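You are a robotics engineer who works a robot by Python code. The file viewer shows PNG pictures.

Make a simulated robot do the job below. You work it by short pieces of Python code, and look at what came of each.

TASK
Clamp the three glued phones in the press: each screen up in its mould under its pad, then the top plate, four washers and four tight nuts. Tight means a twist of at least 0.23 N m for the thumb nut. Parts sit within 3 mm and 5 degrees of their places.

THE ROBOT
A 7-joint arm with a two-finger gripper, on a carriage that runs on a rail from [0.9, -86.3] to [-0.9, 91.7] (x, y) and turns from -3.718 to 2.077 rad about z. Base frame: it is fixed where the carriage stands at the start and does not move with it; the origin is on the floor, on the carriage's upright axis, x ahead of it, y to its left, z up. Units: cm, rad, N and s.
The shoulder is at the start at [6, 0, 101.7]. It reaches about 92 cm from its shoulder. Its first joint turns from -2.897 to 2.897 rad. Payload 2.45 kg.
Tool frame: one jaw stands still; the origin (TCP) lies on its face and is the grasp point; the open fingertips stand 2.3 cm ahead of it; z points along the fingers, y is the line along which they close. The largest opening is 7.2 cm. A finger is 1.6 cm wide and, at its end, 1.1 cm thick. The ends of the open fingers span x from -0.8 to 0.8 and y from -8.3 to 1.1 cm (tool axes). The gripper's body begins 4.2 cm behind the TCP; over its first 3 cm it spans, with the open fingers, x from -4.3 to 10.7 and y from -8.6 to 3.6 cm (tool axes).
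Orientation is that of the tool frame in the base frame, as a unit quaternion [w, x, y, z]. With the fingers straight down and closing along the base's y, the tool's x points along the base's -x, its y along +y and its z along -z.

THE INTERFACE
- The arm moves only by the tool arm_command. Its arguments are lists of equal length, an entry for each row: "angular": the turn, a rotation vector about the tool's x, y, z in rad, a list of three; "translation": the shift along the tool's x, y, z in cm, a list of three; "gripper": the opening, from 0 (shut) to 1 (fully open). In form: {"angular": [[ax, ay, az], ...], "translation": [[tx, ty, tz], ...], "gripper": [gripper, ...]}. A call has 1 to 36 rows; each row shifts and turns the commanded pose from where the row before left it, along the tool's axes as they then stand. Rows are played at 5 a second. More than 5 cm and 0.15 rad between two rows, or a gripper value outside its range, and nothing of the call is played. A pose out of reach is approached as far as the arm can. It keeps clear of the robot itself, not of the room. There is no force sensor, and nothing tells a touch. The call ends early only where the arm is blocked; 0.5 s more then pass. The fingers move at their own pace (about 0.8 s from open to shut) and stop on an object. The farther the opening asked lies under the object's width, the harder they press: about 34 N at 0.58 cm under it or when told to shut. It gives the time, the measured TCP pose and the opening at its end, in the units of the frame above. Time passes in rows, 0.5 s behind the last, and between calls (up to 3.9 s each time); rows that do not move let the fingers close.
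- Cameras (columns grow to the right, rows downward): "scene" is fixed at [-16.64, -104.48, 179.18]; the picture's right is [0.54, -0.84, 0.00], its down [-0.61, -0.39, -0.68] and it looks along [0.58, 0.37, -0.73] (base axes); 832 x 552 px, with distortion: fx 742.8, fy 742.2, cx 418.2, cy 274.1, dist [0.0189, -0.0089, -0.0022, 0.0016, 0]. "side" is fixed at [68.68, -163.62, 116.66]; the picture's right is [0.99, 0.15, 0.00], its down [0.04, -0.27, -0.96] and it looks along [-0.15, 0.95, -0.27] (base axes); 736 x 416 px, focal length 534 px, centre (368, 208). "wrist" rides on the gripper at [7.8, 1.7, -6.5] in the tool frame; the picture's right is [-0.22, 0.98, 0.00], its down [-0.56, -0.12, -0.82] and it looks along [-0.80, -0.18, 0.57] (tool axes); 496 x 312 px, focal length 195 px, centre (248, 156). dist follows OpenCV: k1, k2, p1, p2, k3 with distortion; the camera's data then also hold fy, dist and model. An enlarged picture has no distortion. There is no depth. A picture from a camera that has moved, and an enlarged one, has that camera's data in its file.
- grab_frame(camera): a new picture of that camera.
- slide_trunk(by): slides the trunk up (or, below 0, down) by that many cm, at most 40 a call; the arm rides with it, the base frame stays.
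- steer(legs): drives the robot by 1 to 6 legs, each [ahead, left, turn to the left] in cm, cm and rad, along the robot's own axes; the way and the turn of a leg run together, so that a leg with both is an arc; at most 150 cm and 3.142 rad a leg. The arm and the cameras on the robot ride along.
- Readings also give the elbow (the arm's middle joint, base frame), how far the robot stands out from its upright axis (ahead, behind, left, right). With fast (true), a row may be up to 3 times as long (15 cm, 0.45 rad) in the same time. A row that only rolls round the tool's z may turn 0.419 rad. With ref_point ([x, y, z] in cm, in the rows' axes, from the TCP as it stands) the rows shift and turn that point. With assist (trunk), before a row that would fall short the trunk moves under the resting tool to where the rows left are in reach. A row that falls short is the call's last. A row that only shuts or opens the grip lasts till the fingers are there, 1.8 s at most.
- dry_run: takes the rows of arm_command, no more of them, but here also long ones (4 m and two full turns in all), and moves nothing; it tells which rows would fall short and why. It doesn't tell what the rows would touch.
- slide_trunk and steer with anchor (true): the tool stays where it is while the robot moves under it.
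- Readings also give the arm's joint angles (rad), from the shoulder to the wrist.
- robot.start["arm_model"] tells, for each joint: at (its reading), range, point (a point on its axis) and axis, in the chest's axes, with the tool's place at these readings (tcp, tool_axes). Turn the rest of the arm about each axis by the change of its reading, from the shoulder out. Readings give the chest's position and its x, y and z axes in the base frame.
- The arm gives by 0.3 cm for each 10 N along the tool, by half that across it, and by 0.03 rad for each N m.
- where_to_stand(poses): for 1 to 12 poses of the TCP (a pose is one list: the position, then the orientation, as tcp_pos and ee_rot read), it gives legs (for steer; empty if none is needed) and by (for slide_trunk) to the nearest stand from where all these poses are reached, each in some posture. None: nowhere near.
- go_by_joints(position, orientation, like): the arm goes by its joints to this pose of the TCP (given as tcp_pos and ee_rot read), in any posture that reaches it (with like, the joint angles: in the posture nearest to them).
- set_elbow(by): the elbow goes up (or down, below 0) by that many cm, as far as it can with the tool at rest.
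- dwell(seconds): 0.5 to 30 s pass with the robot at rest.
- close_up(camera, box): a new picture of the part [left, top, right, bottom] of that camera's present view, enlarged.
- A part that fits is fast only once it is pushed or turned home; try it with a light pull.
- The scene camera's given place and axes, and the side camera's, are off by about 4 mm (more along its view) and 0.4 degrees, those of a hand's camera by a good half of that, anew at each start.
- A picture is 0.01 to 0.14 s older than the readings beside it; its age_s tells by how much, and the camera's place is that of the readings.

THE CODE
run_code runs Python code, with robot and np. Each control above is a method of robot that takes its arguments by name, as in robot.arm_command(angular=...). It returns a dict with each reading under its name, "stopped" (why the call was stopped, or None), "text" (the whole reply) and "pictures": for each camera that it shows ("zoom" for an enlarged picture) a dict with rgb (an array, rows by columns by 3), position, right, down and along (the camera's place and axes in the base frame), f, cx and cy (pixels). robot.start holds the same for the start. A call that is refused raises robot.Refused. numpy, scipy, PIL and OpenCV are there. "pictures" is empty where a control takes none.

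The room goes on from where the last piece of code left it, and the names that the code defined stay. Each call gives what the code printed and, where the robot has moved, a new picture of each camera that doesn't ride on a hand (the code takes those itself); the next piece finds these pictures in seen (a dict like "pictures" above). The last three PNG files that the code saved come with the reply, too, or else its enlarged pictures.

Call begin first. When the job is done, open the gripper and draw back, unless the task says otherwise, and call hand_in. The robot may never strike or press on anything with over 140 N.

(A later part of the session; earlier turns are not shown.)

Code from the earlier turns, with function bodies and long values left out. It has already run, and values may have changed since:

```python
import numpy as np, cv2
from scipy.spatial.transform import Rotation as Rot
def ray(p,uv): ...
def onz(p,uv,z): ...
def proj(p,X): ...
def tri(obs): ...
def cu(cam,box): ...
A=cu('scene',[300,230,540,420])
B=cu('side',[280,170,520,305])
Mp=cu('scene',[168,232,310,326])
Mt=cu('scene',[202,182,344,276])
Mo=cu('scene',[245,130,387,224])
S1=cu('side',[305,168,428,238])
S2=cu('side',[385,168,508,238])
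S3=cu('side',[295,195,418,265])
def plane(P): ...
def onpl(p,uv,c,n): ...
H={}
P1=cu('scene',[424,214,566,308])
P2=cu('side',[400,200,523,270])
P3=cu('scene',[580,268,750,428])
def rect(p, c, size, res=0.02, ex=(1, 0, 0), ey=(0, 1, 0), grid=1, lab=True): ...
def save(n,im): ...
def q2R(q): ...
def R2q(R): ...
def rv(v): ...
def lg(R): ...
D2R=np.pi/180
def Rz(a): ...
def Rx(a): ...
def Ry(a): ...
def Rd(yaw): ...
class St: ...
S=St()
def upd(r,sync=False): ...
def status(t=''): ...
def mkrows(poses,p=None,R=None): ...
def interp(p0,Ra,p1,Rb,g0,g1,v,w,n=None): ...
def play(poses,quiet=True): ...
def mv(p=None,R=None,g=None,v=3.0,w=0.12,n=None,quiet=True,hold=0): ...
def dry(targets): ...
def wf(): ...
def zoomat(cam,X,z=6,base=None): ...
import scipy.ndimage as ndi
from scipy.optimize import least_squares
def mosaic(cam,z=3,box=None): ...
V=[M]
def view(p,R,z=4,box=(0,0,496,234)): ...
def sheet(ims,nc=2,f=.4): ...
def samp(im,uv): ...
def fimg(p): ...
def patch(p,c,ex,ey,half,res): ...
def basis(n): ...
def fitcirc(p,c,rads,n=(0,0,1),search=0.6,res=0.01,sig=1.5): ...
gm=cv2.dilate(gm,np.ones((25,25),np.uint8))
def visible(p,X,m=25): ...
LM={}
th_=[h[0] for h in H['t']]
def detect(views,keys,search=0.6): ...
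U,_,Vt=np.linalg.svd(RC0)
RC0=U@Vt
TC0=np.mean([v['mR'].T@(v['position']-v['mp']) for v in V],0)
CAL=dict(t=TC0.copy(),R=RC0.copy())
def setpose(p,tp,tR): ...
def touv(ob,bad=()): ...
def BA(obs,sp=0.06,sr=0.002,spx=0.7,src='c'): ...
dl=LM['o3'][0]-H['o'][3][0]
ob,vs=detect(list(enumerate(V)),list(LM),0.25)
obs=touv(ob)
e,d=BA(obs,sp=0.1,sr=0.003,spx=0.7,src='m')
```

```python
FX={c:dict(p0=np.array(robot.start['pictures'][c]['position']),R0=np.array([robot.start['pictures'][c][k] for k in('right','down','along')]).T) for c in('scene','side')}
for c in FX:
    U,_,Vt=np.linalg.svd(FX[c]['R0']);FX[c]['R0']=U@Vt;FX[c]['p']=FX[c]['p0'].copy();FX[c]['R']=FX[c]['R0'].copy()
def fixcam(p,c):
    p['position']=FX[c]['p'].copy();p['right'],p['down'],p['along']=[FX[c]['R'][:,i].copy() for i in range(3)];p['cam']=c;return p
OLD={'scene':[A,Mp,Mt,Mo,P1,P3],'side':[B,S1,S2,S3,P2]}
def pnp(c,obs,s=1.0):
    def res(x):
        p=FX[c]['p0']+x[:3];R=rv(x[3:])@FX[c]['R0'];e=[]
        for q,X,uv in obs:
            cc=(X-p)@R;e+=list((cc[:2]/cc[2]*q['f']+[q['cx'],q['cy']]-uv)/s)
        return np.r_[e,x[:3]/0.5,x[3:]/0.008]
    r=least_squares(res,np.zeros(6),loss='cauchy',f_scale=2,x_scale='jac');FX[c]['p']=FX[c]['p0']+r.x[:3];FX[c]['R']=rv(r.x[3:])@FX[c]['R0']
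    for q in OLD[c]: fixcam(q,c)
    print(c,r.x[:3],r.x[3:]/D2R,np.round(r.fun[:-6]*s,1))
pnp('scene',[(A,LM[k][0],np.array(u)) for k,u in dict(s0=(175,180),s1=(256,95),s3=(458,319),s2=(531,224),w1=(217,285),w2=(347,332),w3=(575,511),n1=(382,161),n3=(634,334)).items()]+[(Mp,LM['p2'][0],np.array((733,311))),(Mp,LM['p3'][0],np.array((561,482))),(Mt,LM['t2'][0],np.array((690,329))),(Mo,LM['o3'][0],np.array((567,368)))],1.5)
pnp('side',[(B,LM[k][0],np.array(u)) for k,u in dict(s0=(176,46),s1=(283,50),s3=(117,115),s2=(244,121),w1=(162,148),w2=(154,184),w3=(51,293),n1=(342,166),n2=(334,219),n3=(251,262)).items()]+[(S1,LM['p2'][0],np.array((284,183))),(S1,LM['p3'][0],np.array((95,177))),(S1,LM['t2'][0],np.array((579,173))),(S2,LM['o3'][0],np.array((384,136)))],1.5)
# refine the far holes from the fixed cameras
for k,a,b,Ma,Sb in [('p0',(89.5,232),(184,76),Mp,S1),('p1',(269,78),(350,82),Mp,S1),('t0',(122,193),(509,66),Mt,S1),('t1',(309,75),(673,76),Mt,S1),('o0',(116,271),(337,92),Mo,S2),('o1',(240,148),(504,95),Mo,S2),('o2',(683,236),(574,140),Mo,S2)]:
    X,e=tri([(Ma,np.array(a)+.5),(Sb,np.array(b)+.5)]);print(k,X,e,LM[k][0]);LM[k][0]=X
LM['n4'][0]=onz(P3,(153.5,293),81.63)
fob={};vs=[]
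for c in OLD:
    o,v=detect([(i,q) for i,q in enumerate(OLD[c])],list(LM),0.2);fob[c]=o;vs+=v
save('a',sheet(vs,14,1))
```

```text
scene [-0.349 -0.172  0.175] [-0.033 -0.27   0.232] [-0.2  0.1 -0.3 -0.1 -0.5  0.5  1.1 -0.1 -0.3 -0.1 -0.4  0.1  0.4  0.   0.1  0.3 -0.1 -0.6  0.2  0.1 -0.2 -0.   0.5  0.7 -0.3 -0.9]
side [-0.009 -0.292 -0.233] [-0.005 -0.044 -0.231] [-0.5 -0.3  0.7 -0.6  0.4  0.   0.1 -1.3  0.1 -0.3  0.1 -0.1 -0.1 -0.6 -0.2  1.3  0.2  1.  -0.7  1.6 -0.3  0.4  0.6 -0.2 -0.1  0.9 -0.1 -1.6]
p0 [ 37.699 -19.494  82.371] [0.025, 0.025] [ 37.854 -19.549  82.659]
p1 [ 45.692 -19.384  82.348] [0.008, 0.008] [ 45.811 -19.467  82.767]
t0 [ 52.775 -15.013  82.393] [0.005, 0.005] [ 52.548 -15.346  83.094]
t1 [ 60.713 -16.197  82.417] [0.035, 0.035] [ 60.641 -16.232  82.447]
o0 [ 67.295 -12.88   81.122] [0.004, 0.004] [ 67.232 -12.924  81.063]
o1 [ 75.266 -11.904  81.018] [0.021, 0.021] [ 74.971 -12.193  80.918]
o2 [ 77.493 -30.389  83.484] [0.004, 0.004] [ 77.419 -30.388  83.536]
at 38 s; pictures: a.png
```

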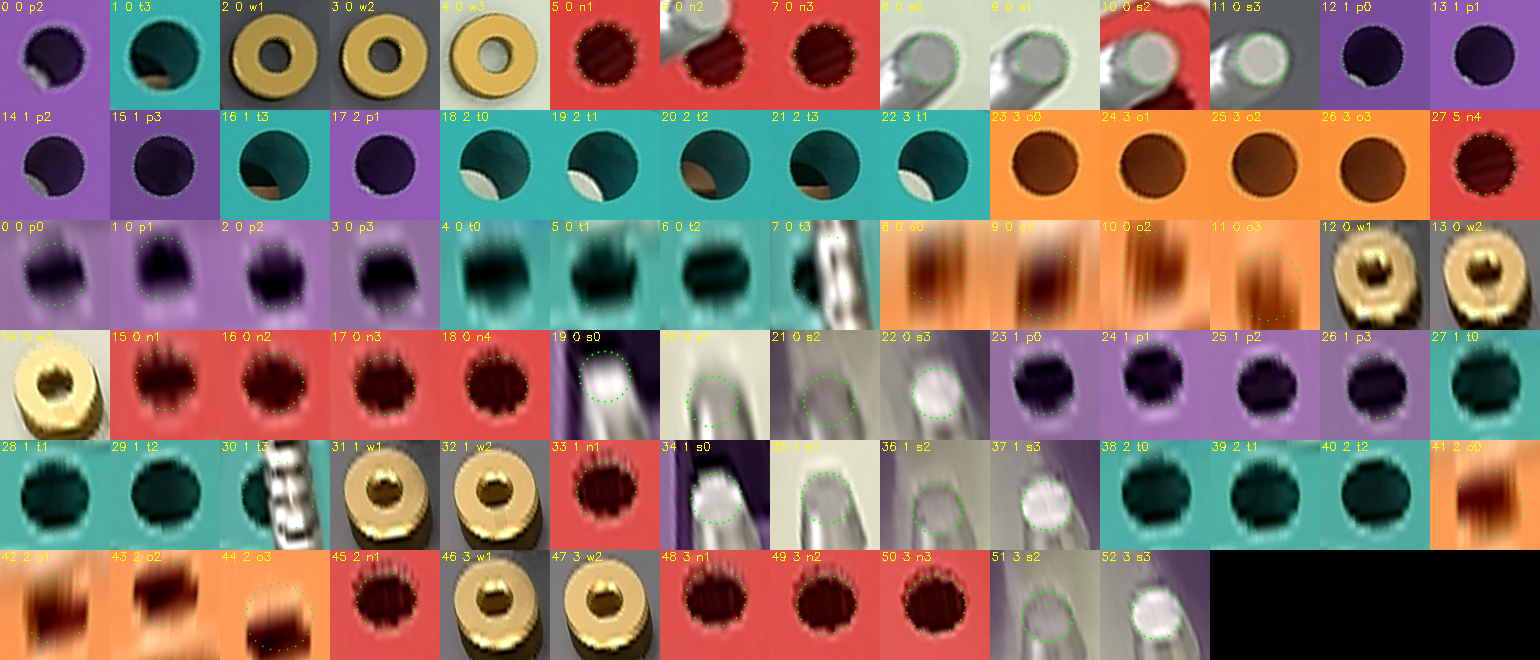

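```python
ob,vs=detect(list(enumerate(V)),list(LM),0.2);obs=touv(ob)
fobs=[('scene',OLD['scene'][i],k,proj(OLD['scene'][i],X),0.4) for j,(i,k,X,sc) in enumerate(fob['scene']) if j not in(6,)]+[('side',OLD['side'][i],k,proj(OLD['side'][i],X),0.6) for j,(i,k,X,sc) in enumerate(fob['side']) if j>=23 and j not in (30,41,42,43,44)]
def BA2(obs,fobs,sp=0.06,sr=0.0012,spx=0.3):
    keys=sorted({k for _,k,_ in obs}|{o[2] for o in fobs});ki={k:i for i,k in enumerate(keys)};nv=len(V)
    L0=np.array([LM[k][0] for k in keys])
    vi=np.array([o[0] for o in obs]);li=np.array([ki[o[1]] for o in obs]);uv=np.array([o[2] for o in obs])
    f=np.array([V[i]['f'] for i in vi]);cc=np.array([[V[i]['cx'],V[i]['cy']] for i in vi])
    cp=np.array([v['mp'] for v in V]);cR=np.array([v['mR'] for v in V])
    def un(x):
        t=TC0+x[:3];R=RC0@rv(x[3:6]);F={c:(FX[c]['p0']+x[6+6*i:9+6*i],rv(x[9+6*i:12+6*i])@FX[c]['R0']) for i,c in enumerate(('scene','side'))}
        d=x[18:18+6*nv].reshape(nv,6);L=L0+x[18+6*nv:].reshape(-1,3)
        return t,R,F,d,L,cp+d[:,:3],Rot.from_rotvec(d[:,3:]).as_matrix()@cR
    def res(x):
        t,R,F,d,L,tp,tR=un(x)
        Xt=np.einsum('nji,nj->ni',tR[vi],L[li]-tp[vi]);c=(Xt-t)@R
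        e=list((c[:,:2]/c[:,2:]*f[:,None]+cc-uv)/spx)
        for cam,q,k,u,s in fobs:
            c=(L[ki[k]]-F[cam][0])@F[cam][1];e.append((c[:2]/c[2]*q['f']+[q['cx'],q['cy']]-u)/s)
        e=np.array(e);n=np.linalg.norm(e,axis=1,keepdims=True)+1e-9
        e=e/n*np.sqrt(4*np.log1p(n**2/4))
        ds=[(np.linalg.norm(L[ki[g+str(i)]]-L[ki[g+str((i+1)%4)]])-(8.0,18.8)[i%2])/0.01 for g in 'spto' for i in range(4)]
        return np.r_[e.ravel(),d[:,:3].ravel()/sp,d[:,3:].ravel()/sr,x[:3]/0.2,x[3:6]/0.004,x[6:9]/.5,x[9:12]/.007,x[12:15]/.5,x[15:18]/.007,(L-L0).ravel()/3.0,ds]
    s=least_squares(res,np.zeros(18+6*nv+L0.size),x_scale='jac')
    t,R,F,d,L,tp,tR=un(s.x);CAL['t'],CAL['R']=t,R
    for c in F:
        FX[c]['p'],FX[c]['R']=F[c]
        for q in OLD[c]: fixcam(q,c)
    for i,v in enumerate(V): setpose(v,tp[i],tR[i])
    for k in keys: LM[k][0]=L[ki[k]]
    cov=np.linalg.inv(s.jac.T@s.jac)
    print('cost',s.cost,'ext',s.x[:3],s.x[3:6]/D2R,'sd',np.sqrt(np.diag(cov)[:3]),np.sqrt(np.diag(cov)[3:6])/D2R,'fixed',s.x[6:18]);print('dev sd',d.std(0)[:3],d.std(0)[3:]/D2R)
    print(np.round([np.linalg.norm(proj(q,LM[k][0])-u) for c,q,k,u,s_ in fobs],1))
BA2(obs,fobs)
for k in LM: print(k,LM[k][0])
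def zf(cam,X,z=6):
    base=dict(robot.start['pictures'][cam]);base.pop('dist',None);fixcam(base,cam)
    p=zoomat(cam,X,z,base);return fixcam(p,cam)
za=zf('side',(69,-103,81),6);zb=zf('side',(69,-72,81),6)
save('a',sheet([za,zb],1,1.6))
```

```text
cost 37.96339548592402 ext [ 0.105  0.02  -0.114] [ 0.106 -0.173  0.004] sd [0.028 0.03  0.078] [0.035 0.048 0.049] fixed [-0.307 -0.011  0.413 -0.002 -0.004  0.004  0.13  -0.271 -0.13  -0.001  0.    -0.003]
dev sd [0.031 0.073 0.055] [0.041 0.025 0.049]
[0.2 0.1 0.  0.1 0.5 0.1 0.1 0.2 0.2 0.1 0.1 0.  0.1 0.1 0.1 0.1 0.2 0.  0.1 0.  0.1 0.1 0.1 0.1 0.1 0.2 0.1 0.1 0.1 0.1 0.1 0.  0.2 0.2 1.6 0.1 0.1 0.1 0.2
 0.5 0.1 0.1 0.1 0.2 0.1 0.2 0.2 0.6 0.3 0.2 0.2 0. ]
p0 [ 37.642 -19.487  82.366]
p1 [ 45.642 -19.398  82.376]
p2 [ 45.856 -38.2    82.374]
p3 [ 37.858 -38.287  82.365]
t0 [ 52.748 -15.002  82.373]
t1 [ 60.658 -16.191  82.378]
t2 [ 57.867 -34.782  82.382]
t3 [ 49.956 -33.593  82.375]
o0 [ 67.284 -12.834  81.071]
o1 [ 75.227 -11.889  80.957]
o2 [ 77.464 -30.384  83.474]
o3 [ 69.519 -31.325  83.601]
w1 [ 43.957 -52.219  81.611]
w2 [ 45.205 -60.553  81.611]
w3 [ 42.669 -77.193  80.251]
n1 [ 57.413 -54.956  81.637]
n2 [ 58.122 -66.04   81.641]
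n3 [ 54.073 -74.446  81.648]
n4 [ 60.931 -88.001  81.63 ]
s0 [ 44.478 -49.425  88.599]
s1 [ 52.479 -49.337  88.601]
s2 [ 52.69  -68.134  88.607]
s3 [ 44.692 -68.221  88.599]
at 38 s; pictures: a.png
```

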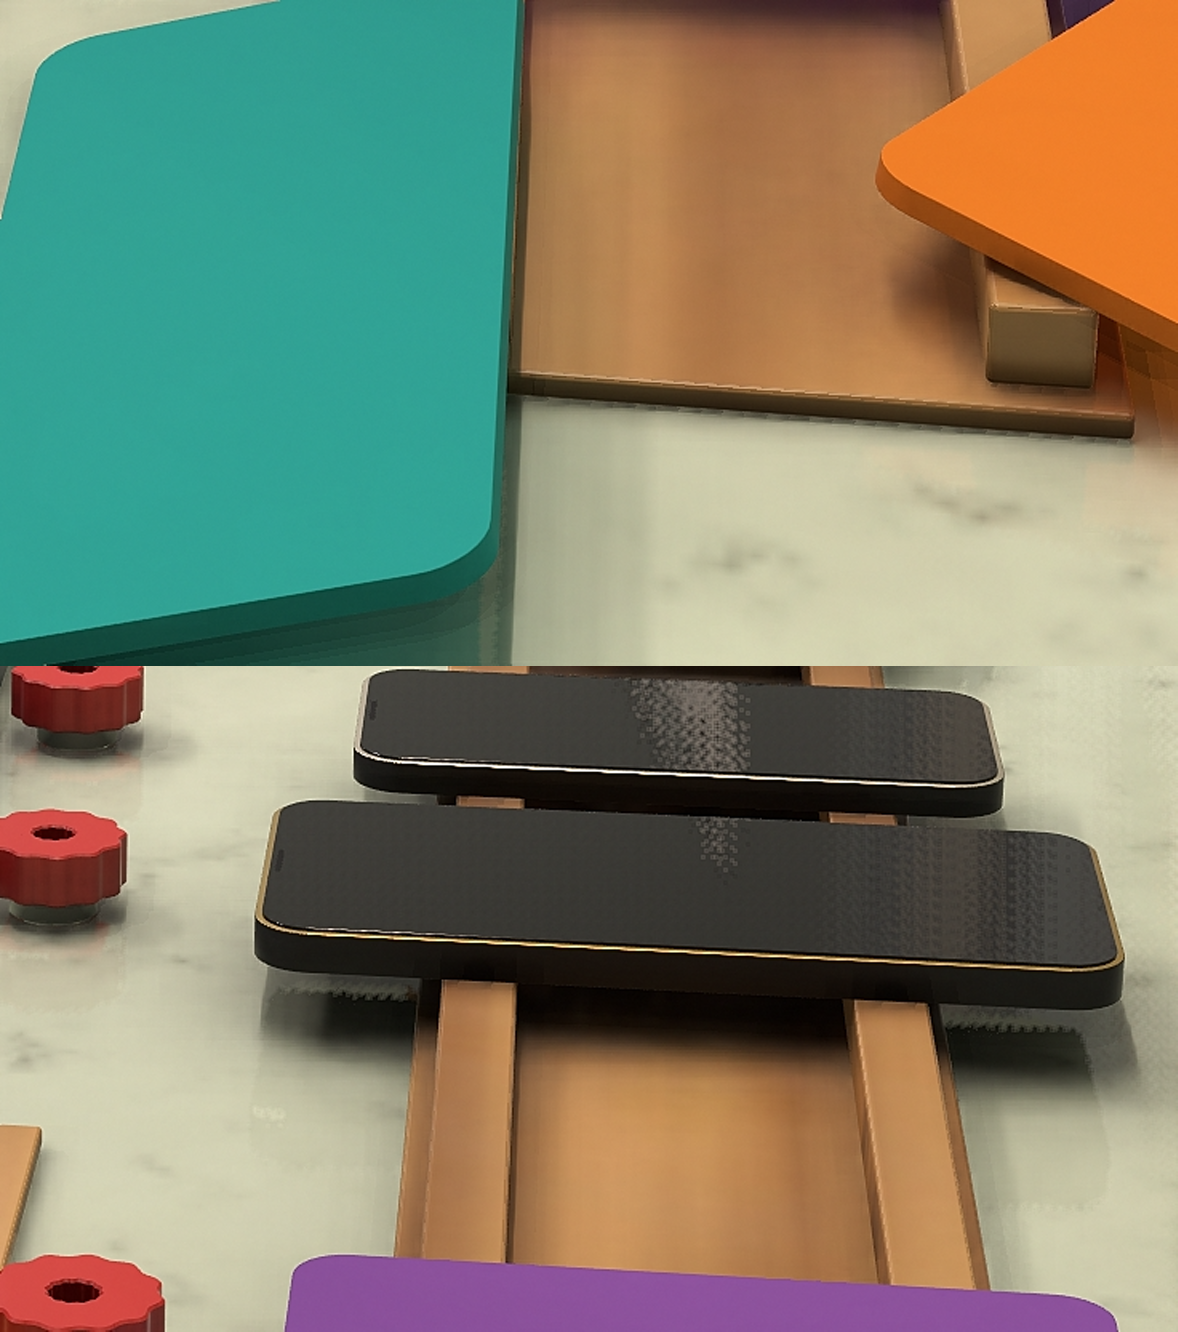

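```python
# a model gives points P (n,3), tangents T (n,3), and normals N (n,3; zero = always visible), in the object frame (origin: centre of top face, x: width, y: length)
def seg(a,b,n,N=(0,0,0),m=0.06):
    a=np.array(a,float);b=np.array(b,float);t=np.linspace(m,1-m,n)[:,None]
    return a+(b-a)*t,np.tile((b-a)/np.linalg.norm(b-a),(n,1)),np.tile(np.array(N,float),(n,1))
def arc(c,r,a0,a1,n,out=0):
    t=a0+(a1-a0)*(np.arange(n)+.5)/n;d=np.stack([np.cos(t),np.sin(t),0*t],1)
    return np.array(c,float)+r*d,np.stack([-np.sin(t),np.cos(t),0*t],1),d*out
def cat(L): return [np.vstack([l[i] for l in L]) for i in range(3)]
def rrect(Wd,L,r,z,out=0,gap=0):
    a,b=Wd/2,L/2;o=[]
    for s in(1,-1):
        if gap:
            o+=[seg((s*a,-b+r,z),(s*a,-gap/2,z),10,(s*out,0,0)),seg((s*a,gap/2,z),(s*a,b-r,z),10,(s*out,0,0))]
        else: o.append(seg((s*a,-b+r,z),(s*a,b-r,z),20,(s*out,0,0),.02))
        o.append(seg((-a+r,s*b,z),(a-r,s*b,z),12,(0,s*out,0),.04))
    if r>0.05:
        for i,(sx,sy) in enumerate([(1,1),(-1,1),(-1,-1),(1,-1)]): o.append(arc((sx*(a-r),sy*(b-r),z),r,i*np.pi/2,(i+1)*np.pi/2,4,out))
    return cat(o)
def slab(s): return cat([rrect(s[0],s[1],s[2],0),rrect(s[0],s[1],s[2],-s[3],1)])
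HOLES=np.array([(-4,9.4,0),(4,9.4,0),(4,-9.4,0),(-4,-9.4,0.)])
def mould(s): # W,L,r,T,pw,pl,hole r,gap,depth
    o=[rrect(s[0],s[1],s[2],0,0,s[7]),rrect(s[0],s[1],s[2],-s[3],1),rrect(s[4],s[5],0,0,0,s[7]),rrect(s[4],s[5],0,-s[8],-1,s[7])]
    o+=[arc(h,s[6],0,2*np.pi,14) for h in HOLES]
    o+=[seg((sx*s[4]/2,sy*s[7]/2,0),(sx*s[0]/2,sy*s[7]/2,0),4,m=.15) for sx in(1,-1) for sy in(1,-1)]
    return cat(o)
def gmask(p,uv):
    h,w=p['rgb'].shape[:2];ok=(uv[:,0]>6)&(uv[:,0]<w-6)&(uv[:,1]>6)&(uv[:,1]<h-6)
    if p.get('cam')=='wrist':
        m=p.get('gm',gm);u=((uv-[p['cx'],p['cy']])/p['f']*781.3+[992,624]).astype(int)
        ok&=(u[:,1]<m.shape[0]);u[:,0]=np.clip(u[:,0],0,m.shape[1]-1);u[:,1]=np.clip(u[:,1],0,m.shape[0]-1);ok&=m[u[:,1],u[:,0]]==0
    return ok
def edges(p,X,T,N,rng,thr=2.0):
    d=X-p['position'];dist=np.linalg.norm(d,axis=1);front=d@p['along']>1
    uv=proj(p,X);t=proj(p,X+T*0.01)-uv;t/=np.linalg.norm(t,axis=1,keepdims=True)+1e-12;n=np.stack([-t[:,1],t[:,0]],1)
    ok=front&gmask(p,np.nan_to_num(uv))&((np.abs(N).sum(1)==0)|((N*-d).sum(1)/dist>0.15))
    idx=np.where(ok)[0]
    if not len(idx): return idx,uv[idx],n[idx],dist[idx]
    rp=np.maximum(rng*p['f']/np.median(d[idx]@p['along']),2.0);s=np.arange(-rp-2,rp+2.01,0.25)
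    pts=uv[idx,None,None]+s[None,:,None,None]*n[idx,None,None]+np.array([-2,-1,0,1,2.])[None,None,:,None]*t[idx,None,None]
    v=samp(fimg(p),pts).mean(2)
    g=np.linalg.norm(ndi.gaussian_filter1d(v,2.5,axis=1,order=1),axis=2)*4
    ismax=(g>=np.roll(g,1,1))&(g>=np.roll(g,-1,1))&(np.abs(s)<=rp)
    sc=np.sqrt(g)*np.exp(-0.5*(s/(rp*0.8))**2)*ismax;j=sc.argmax(1);j=np.clip(j,1,len(s)-2);r=np.arange(len(idx))
    gg=g[r,j];den=g[r,j-1]-2*gg+g[r,j+1];off=s[j]+0.25*np.where(den<-1e-9,0.5*(g[r,j-1]-g[r,j+1])/np.minimum(den,-1e-9),0)
    k=(gg>thr)&(sc.max(1)>0);idx=idx[k]
    return idx,uv[idx]+off[k,None]*n[idx],n[idx],(d[idx]@p['along'])
def fit(model,shape,pos,R,pics,free=(),rngs=(0.4,0.25,0.12,0.06,0.04),prior=None,verbose=True,dof=None):
    shape=np.array(shape,float);pos=np.array(pos,float);free=list(free);p_in,R_in=pos.copy(),R.copy()
    if prior is None: prior=np.array([3,3,3,.5,.5,.5])
    for rng in rngs:
        P,T,N=model(shape);E=[edges(p,P@R.T+pos,T@R.T,N@R.T,rng) for p in pics]
        def un(x):
            s=shape.copy();s[free]+=x[6:];return s,pos+x[:3],rv(x[3:6])@R
        def res(x):
            s,pp,RR=un(x);X=model(s)[0]@RR.T+pp;e=[]
            for p,(idx,uv,n,z) in zip(pics,E):
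                if len(idx): e.append(((np.atleast_2d(proj(p,X[idx]))-uv)*n).sum(1)*z/p['f']/(rng/3))
            e=np.concatenate(e);e=np.sign(e)*np.sqrt(np.log1p(e*e))
            return np.r_[e,np.r_[pp-p_in,lg(RR@R_in.T)]/prior,x[6:]/0.5]
        r=least_squares(res,np.zeros(6+len(free)),x_scale='jac');shape,pos,R=un(r.x)
    e=r.fun[:-6-len(free)]
    if verbose: print('fit pos',pos,'yaw %.2f'%(np.arctan2(R[1,0],R[0,0])/D2R),'tilt deg',np.array([-R[1,2],R[0,2]])/D2R,'shape',shape if free else '','n',[len(x[0]) for x in E],'inl %.2f'%np.mean(np.abs(e)<0.83))
    return shape,pos,R
def overlay(p,model,shape,pos,R,pad=30,col=(255,0,0),maxw=900):
    P,T,N=model(np.array(shape,float));X=P@R.T+pos;N=N@R.T;d=X-p['position']
    k=((np.abs(N).sum(1)==0)|((N*-d).sum(1)>0))&(d@p['along']>1);uv=proj(p,X[k]);h,w=p['rgb'].shape[:2]
    l,t=np.clip(uv.min(0)-pad,0,[w-20,h-20]).astype(int);r_,b=np.clip(uv.max(0)+pad,[l+20,t+20],[w,h]).astype(int)
    f=min(maxw/(r_-l),maxw*.75/(b-t),3);im=cv2.resize(np.ascontiguousarray(p['rgb'][t:b,l:r_]),None,fx=f,fy=f,interpolation=cv2.INTER_CUBIC if f>1 else cv2.INTER_AREA)
    for u in uv:
        q=((u-[l,t])*f-.5)*16
        if np.abs(q).max()<1e6: cv2.circle(im,(int(q[0]),int(q[1])),16,col,-1,cv2.LINE_AA,4)
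    return im
def kabsch(Pm,Pw):
    a,b=Pm.mean(0),Pw.mean(0);R=Rot.align_vectors(Pw-b,Pm-a)[0].as_matrix();return b-R@a,R
PRESS=kabsch(HOLES,np.array([LM['s%d'%i][0] for i in range(4)]));print(PRESS,lg(PRESS[1])/D2R)
OB={};ims=[]
for k,pics,sh in [('p',[Mp,V[6],S1],(10.5,21.3,.6,.9,6.45,13.4,.45,4.4,.6)),('t',[Mt,V[6],V[7],S1],(10.5,21.3,.6,.9,7.7,16.2,.65,4.4,.6)),('o',[Mo,V[7],V[6],S2],(10.5,21.3,.6,.9,7.1,14.8,.55,4.4,.6))]:
    p,R=kabsch(HOLES,np.array([LM[k+str(i)][0] for i in range(4)]))
    OB['m'+k]=fit(mould,sh,p,R,pics,range(9),rngs=(.25,.12,.06,.04));ims.append(overlay(pics[0],mould,*OB['m'+k],maxw=800))
save('a',sheet(ims,2,1))
```

```text
(array([ 48.585, -58.779,  88.601]), array([[ 1.   , -0.011, -0.001],
       [ 0.011,  1.   ,  0.   ],
       [ 0.001, -0.   ,  1.   ]])) [-0.008 -0.033  0.643]
fit pos [ 41.747 -28.843  82.367] yaw 0.65 tilt deg [-0.008 -0.013] shape [10.603 21.204  0.62   0.798  6.497 13.502  0.432  4.397  0.49 ] n [285, 269, 261] inl 0.96
fit pos [ 55.308 -24.892  82.374] yaw -8.54 tilt deg [-0.007 -0.007] shape [10.604 21.194  0.616  0.8    7.798 16.306  0.633  4.393  0.49 ] n [287, 189, 169, 269] inl 0.95
fit pos [ 72.377 -21.604  82.265] yaw 6.77 tilt deg [-7.752 -0.079] shape [10.61  21.211  0.613  0.796  7.203 14.906  0.536  4.398  0.493] n [286, 189, 146, 246] inl 0.94
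at 38 s; pictures: a.png
```

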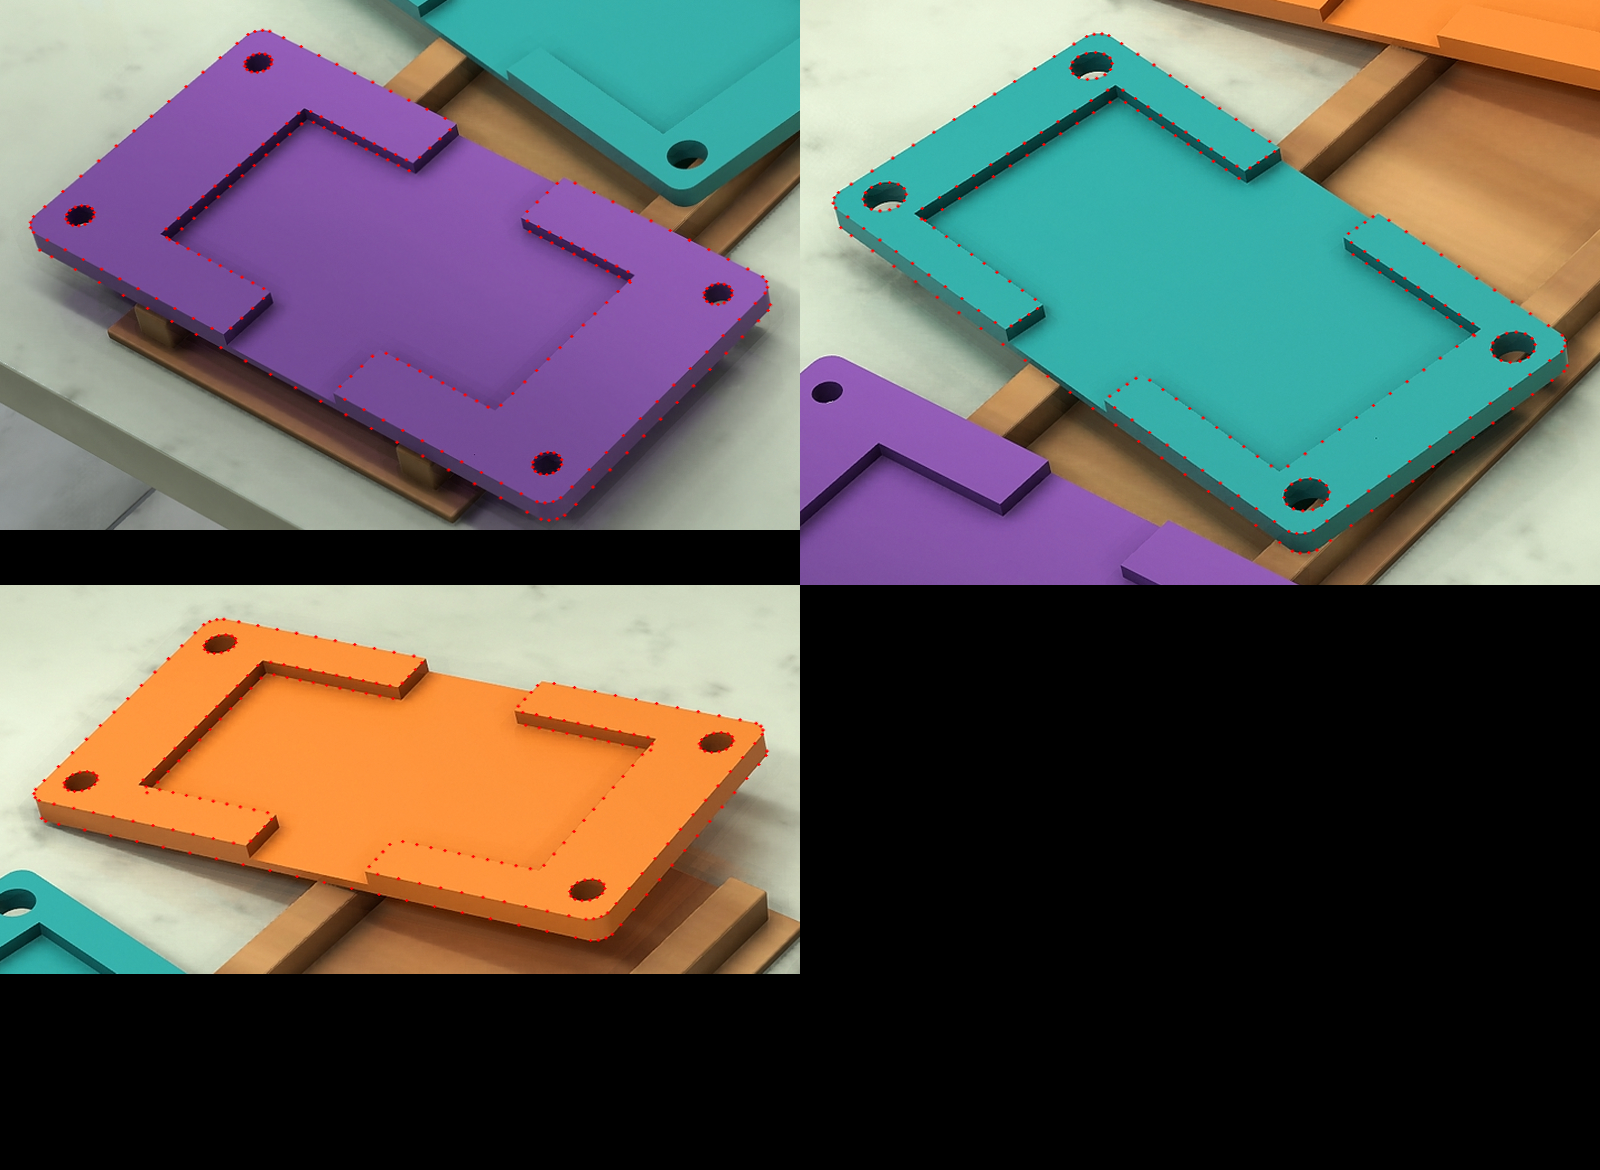

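```python
MS={k:np.array([10.6,21.2,.61,.8,a,b,r,4.4,.495]) for k,a,b,r in [('p',6.5,13.5,.435),('o',7.2,14.9,.535),('t',7.8,16.3,.635)]}
ims=[]
OB['hS']=fit(slab,(6.3,13.2,1.0,.75),(70.4,-59.2,82.3),Rz(90.6),[P1,P2,V[5],V[8]],range(4));ims.append(overlay(P1,slab,*OB['hS'],maxw=600))
OB['hL']=fit(slab,(7.6,16.1,1.0,.75),(70.5,-69.2,82.35),Rz(90.6),[P1,P2,V[5],V[8],V[9]],range(4));ims.append(overlay(P1,slab,*OB['hL'],maxw=600))
OB['dp']=fit(slab,(6.0,13,1.0,.4),(70.7,-89.7,81.97),Rz(90.6),[P3,V[9],fixcam(zb,'side')],range(4));ims.append(overlay(P3,slab,*OB['dp'],maxw=600))
save('a',sheet(ims,3,1))
Q1=zf('scene',(72,-45,82),6);Q2=zf('side',(71,-97,81),3.2)
save('b',sheet([V[7]['rgb'][400:936,1200:1800],V[8]['rgb'][0:536,700:1300]],2,1));save('c',Q2['rgb'])
```

```text
fit pos [ 70.542 -59.071  82.266] yaw 90.66 tilt deg [ 0.978 -0.069] shape [ 6.203 13.298  1.024  0.646] n [118, 106, 116, 95] inl 0.59
fit pos [ 70.663 -69.091  82.383] yaw 90.65 tilt deg [ 0.571 -0.079] shape [ 7.556 16.106  0.968  0.771] n [115, 106, 113, 94, 53] inl 0.60
fit pos [ 70.937 -89.533  81.974] yaw 90.64 tilt deg [ 0.003 -0.03 ] shape [ 5.997 12.995  0.913  0.003] n [99, 91, 33] inl 0.99
at 38 s; pictures: a.png, b.png, c.png
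```

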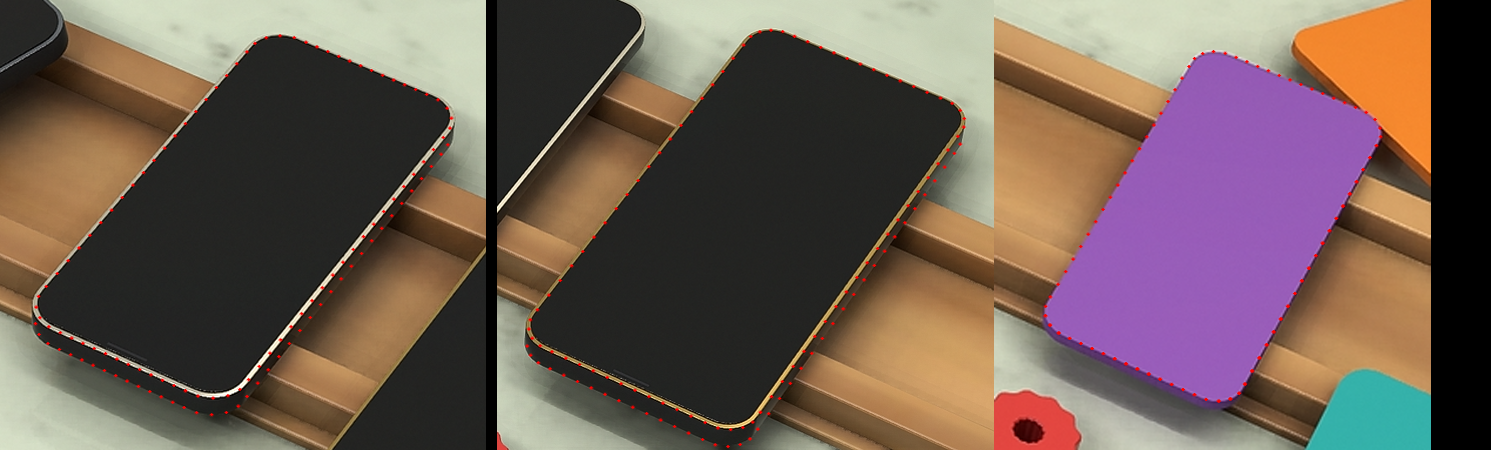

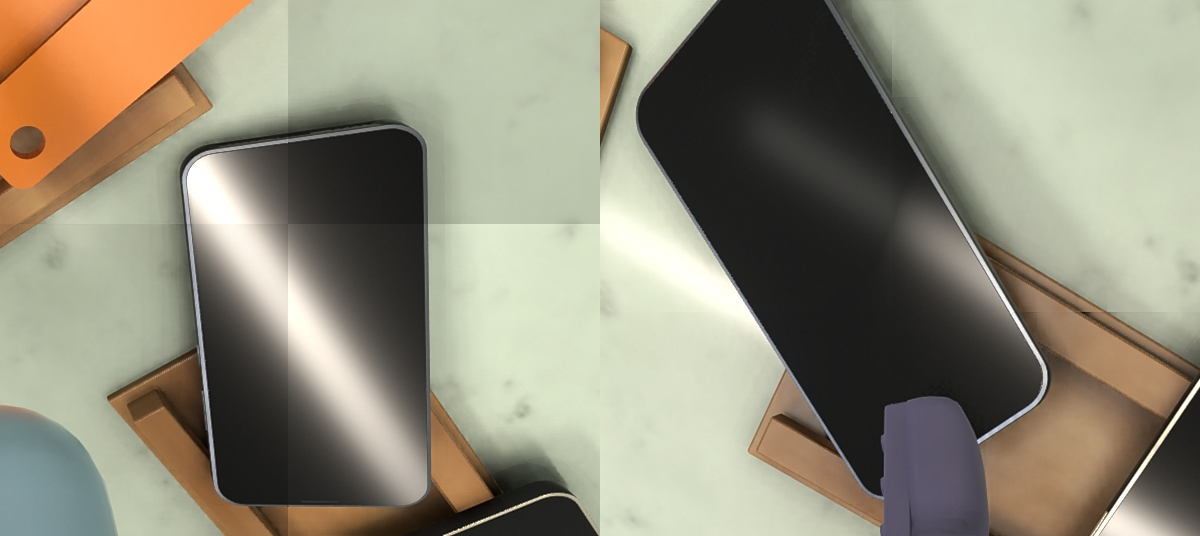

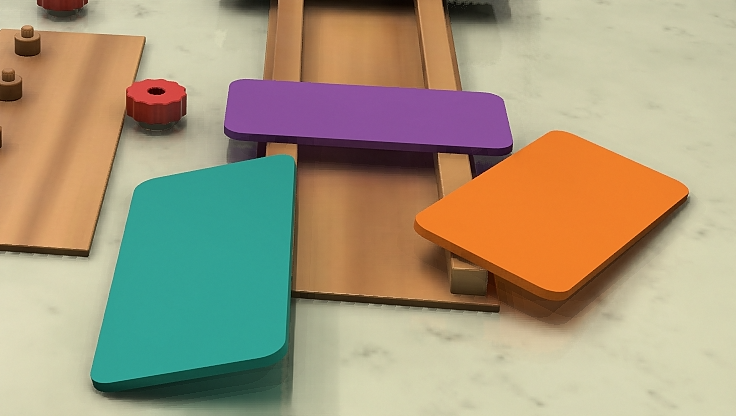

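```python
def sil(s): return cat([rrect(s[0],s[1],s[2],0,-1),rrect(s[0],s[1],s[2],-s[3],1)])
def fromcorners(P,Wd,L):
    # corners in order (-x,+y),(+x,+y),(+x,-y),(-x,-y)
    m=np.array([(-1,1,0),(1,1,0),(1,-1,0),(-1,-1,0.)])*[Wd/2-.27,L/2-.27,0];return kabsch(m,np.array(P))
ims=[]
OB['hS']=fit(sil,(6.3,13.3,1.0,.75),(70.54,-59.1,82.32),Rz(90.6),[P1,P2,V[5],V[8]],range(4),rngs=(.12,.06,.04))
OB['hL']=fit(sil,(7.6,16.1,1.0,.8),(70.66,-69.1,82.37),Rz(90.6),[P1,P2,V[5],V[8],V[9]],range(4),rngs=(.12,.06,.04));ims.append(overlay(P1,sil,*OB['hL'],maxw=600))
P=[tri([(P3,a),(Q2,b)])[0] for a,b in [((291,368),(136,185)),((349,256),(291,156)),((666,399),(284,352)),((610,521),(93,380))]];print(np.array(P))
OB['dt']=fit(slab,(7.3,15.8,.9,.4),*fromcorners(P,7.3,15.8),[P3,Q2,za,V[10]],range(3),rngs=(.25,.12,.06,.04));ims.append(overlay(Q2,slab,*OB['dt'],maxw=600))
P=[tri([(P3,a),(Q2,b)])[0] for a,b in [((312,59),(555,131)),((402,33),(688,189)),((586,200),(555,292)),((498,230),(416,218))]];print(np.array(P))
OB['do']=fit(slab,(6.7,14.4,.9,.4),*fromcorners(P,6.7,14.4),[P3,Q2,za],range(3),rngs=(.25,.12,.06,.04));ims.append(overlay(Q2,slab,*OB['do'],maxw=600))
P=[tri([(V[7],np.array(a)+[1200,400]),(V[8],np.array(b)+[700,0])])[0] for a,b in [((189,160),(38,110)),((425,497),(448,385))]];print(np.array(P))
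c0=(P[0]+P[1])/2
P=[onz(V[7],np.array(a)+[1200,400],z) for a,z in [((189,160),P[0][2]),((419,132),P[0][2]+.6),((425,497),P[1][2]),((221,499),P[1][2]-.6)]]
OB['hM']=fit(sil,(7.0,14.7,1.0,.8),*fromcorners(P,7,14.7),[Q1,P2,S2,V[7],V[8],V[6],V[5]],range(4));ims.append(overlay(Q1,sil,*OB['hM'],maxw=600));ims.append(overlay(P2,sil,*OB['hM'],maxw=600))
save('a',sheet(ims,3,1))
```

```text
fit pos [ 70.537 -59.101  82.303] yaw 90.64 tilt deg [ 0.38  -0.065] shape [ 6.25  13.268  1.021  0.699] n [78, 54, 76, 60] inl 0.72
fit pos [ 70.668 -69.036  82.37 ] yaw 90.65 tilt deg [ 0.36  -0.056] shape [ 7.679 16.112  1.009  0.766] n [76, 54, 77, 77, 26] inl 0.70
[[  60.98   -95.197   80.532]
 [  67.631  -95.117   82.248]
 [  67.828 -110.392   82.167]
 [  61.117 -110.38    80.473]]
fit pos [  64.354 -102.774   81.358] yaw 0.48 tilt deg [  0.163 -15.581] shape [ 7.288 15.79   0.918  0.4  ] n [106, 100, 61, 74] inl 0.97
[[  79.717  -88.671   81.283]
 [  85.155  -91.814   80.308]
 [  78.003 -103.634   81.523]
 [  72.793 -100.634   82.616]]
fit pos [ 78.968 -96.169  81.41 ] yaw -31.40 tilt deg [-0.104  9.428] shape [ 6.69  14.385  0.918  0.4  ] n [117, 119, 35] inl 0.93
[[ 73.281 -36.506  80.618]
 [ 72.84  -51.812  83.636]]
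fit pos [ 73.149 -44.166  82.26 ] yaw -25.89 tilt deg [-10.175  -2.034] shape [ 6.934 14.539  1.137  0.907] n [20, 64, 64, 71, 32, 61, 32] inl 0.37
at 38 s; pictures: a.png
```

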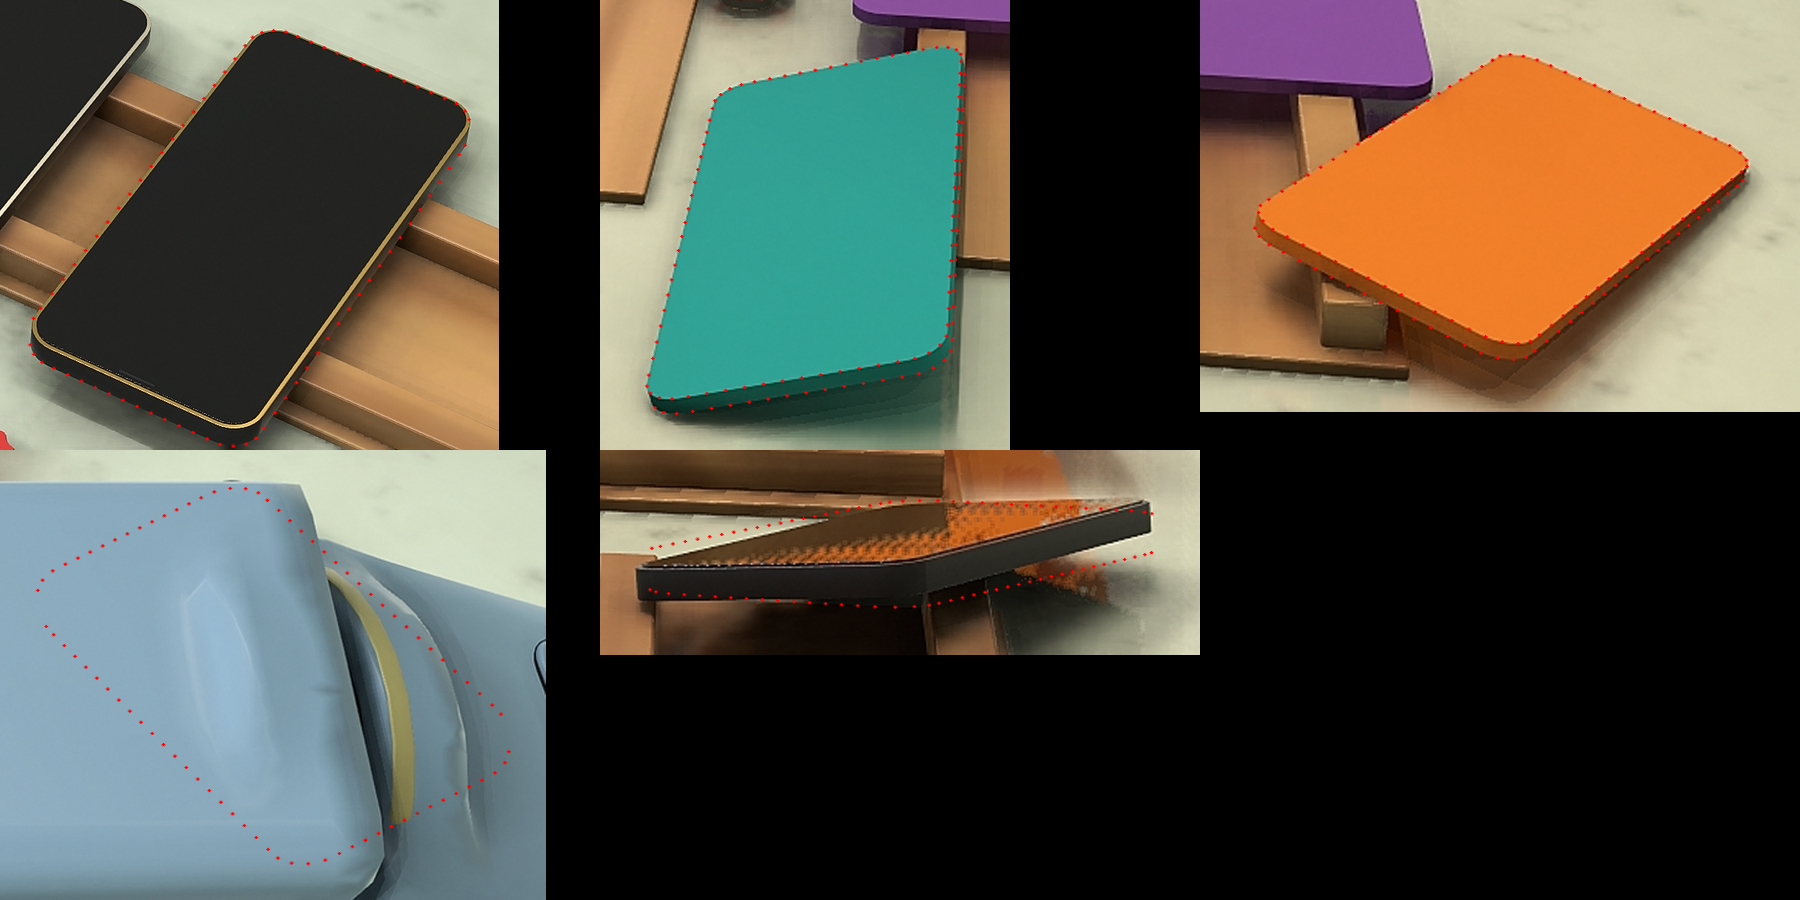

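```python
def toolview(cam,ax,size=(24,30),cz=-9,z=3):
    c=S.p+S.R[:,2]*cz;p=zf(cam,c,z);return p
ims=[]
for yaw in (-7,-97):
    mv((57,-78,106),Rd(yaw),hold=3);status()
    c=S.p+S.R[:,2]*-7;p=zf('side',c,2.6)
    ex=S.R[:,0] if yaw==-7 else S.R[:,1]
    q=dict(p);q['position']=p['position']-S.p
    ims.append(rect(q,(-7*S.R[:,2]),(26,24),0.03,ex=ex,ey=S.R[:,2]))
save('a',np.hstack(ims))
```

```text
p [ 57.08 -78.02 106.03] err [ 0.08 -0.02  0.03] rot err deg [-0.021 -0.343 -0.224] gap 7.22 q [ 0.93   0.838  0.646  1.045 -0.972  1.662 -0.752] t 42.5 
 p [ 56.96 -78.12 105.92] err [-0.04 -0.12 -0.08] rot err deg [-0.172 -0.152 -0.38 ] gap 7.22 q [ 0.827  0.792  0.401  1.049 -0.771  1.609  0.745] t 46.0
at 46 s; pictures: scene, side, a.png
```

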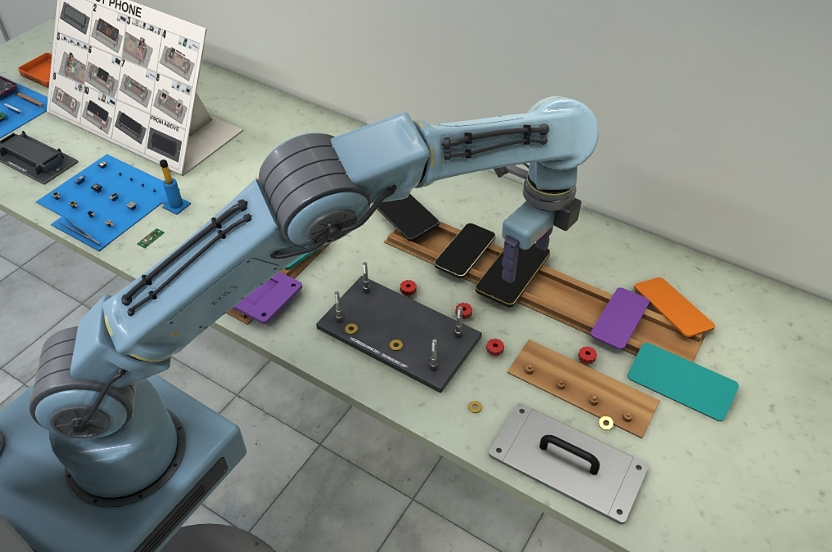

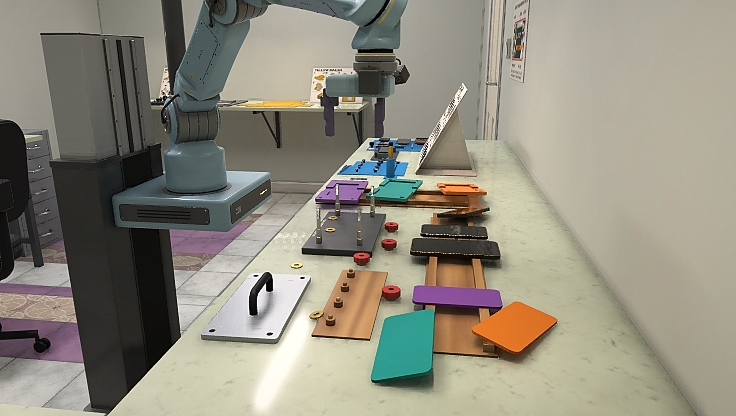

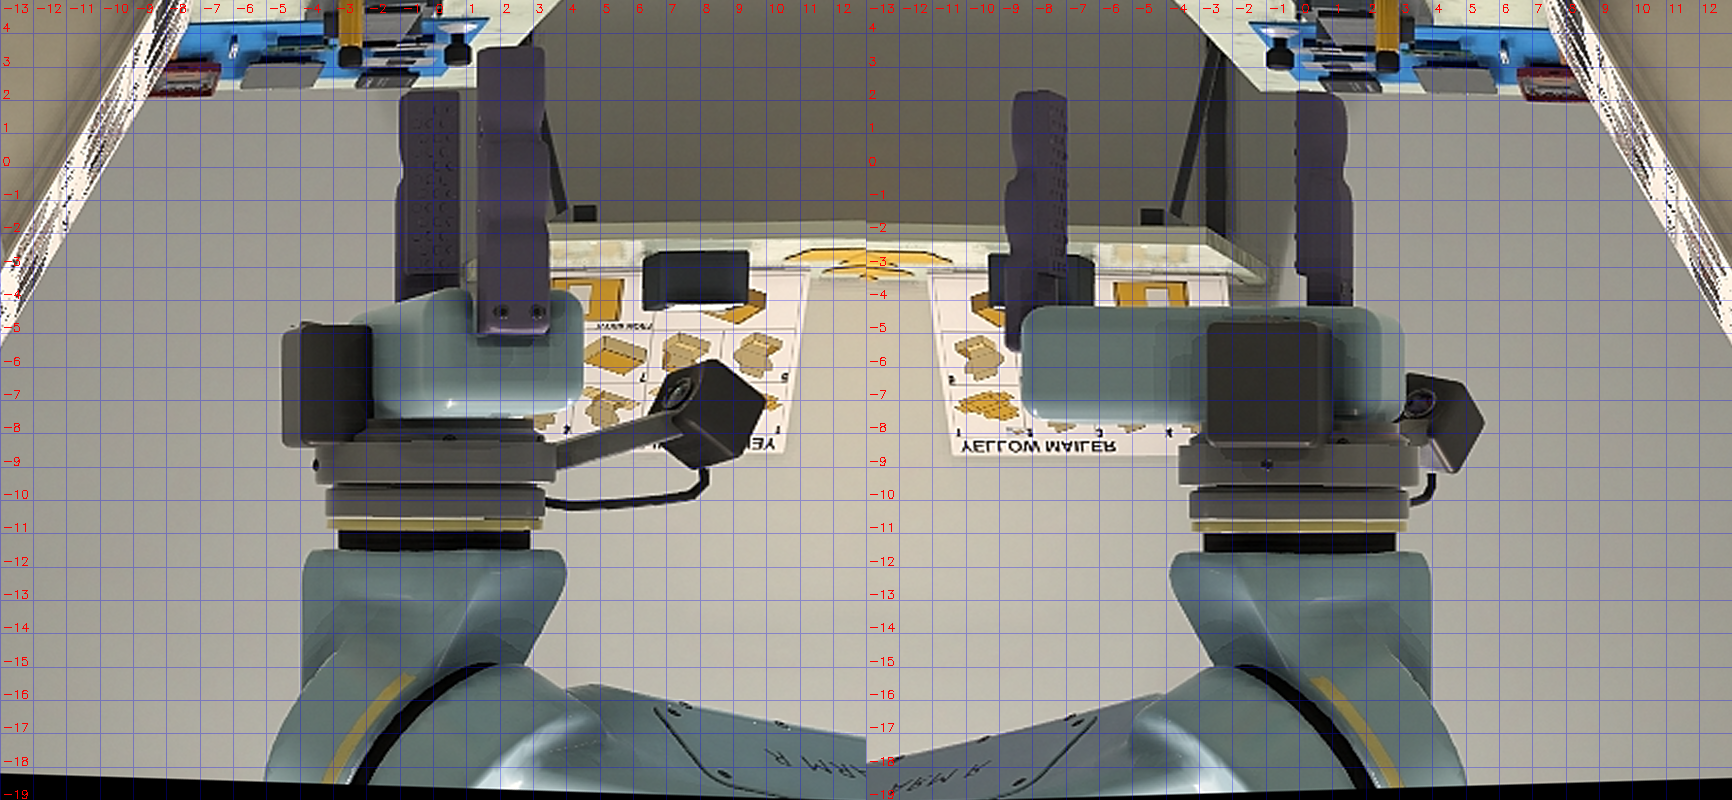

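```python
mv((50,-62,104),Rd(-90),hold=1)
Pg=zf('scene',(52.5,-90,81),5.5);Ps=zf('side',(52.5,-90,81),5)
save('a',sheet([Pg,Ps],2,1));save('b',V[10]['rgb'][250:850,1050:1750])
box=lambda s:cat([rrect(s[0],s[1],0,0,0),rrect(s[0],s[1],0,-s[2],1)])
OB['base']=fit(box,(13.5,24.6,1.3),PRESS[0]*[1,1,0]+[0,0,81.4],PRESS[1],[V[0],V[1],V[3],V[4],V[5],A,B,S3],range(3))
save('c',sheet([overlay(S3,box,*OB['base'],maxw=700),overlay(V[0],box,*OB['base'],maxw=700)],2,1))
```

```text
fit pos [ 48.612 -58.765  81.28 ] yaw 0.66 tilt deg [-0.059  0.31 ] shape [13.537 24.948  1.266] n [78, 72, 58, 55, 47, 96, 73, 74] inl 0.56
at 48 s; pictures: scene, side, a.png, b.png, c.png
```

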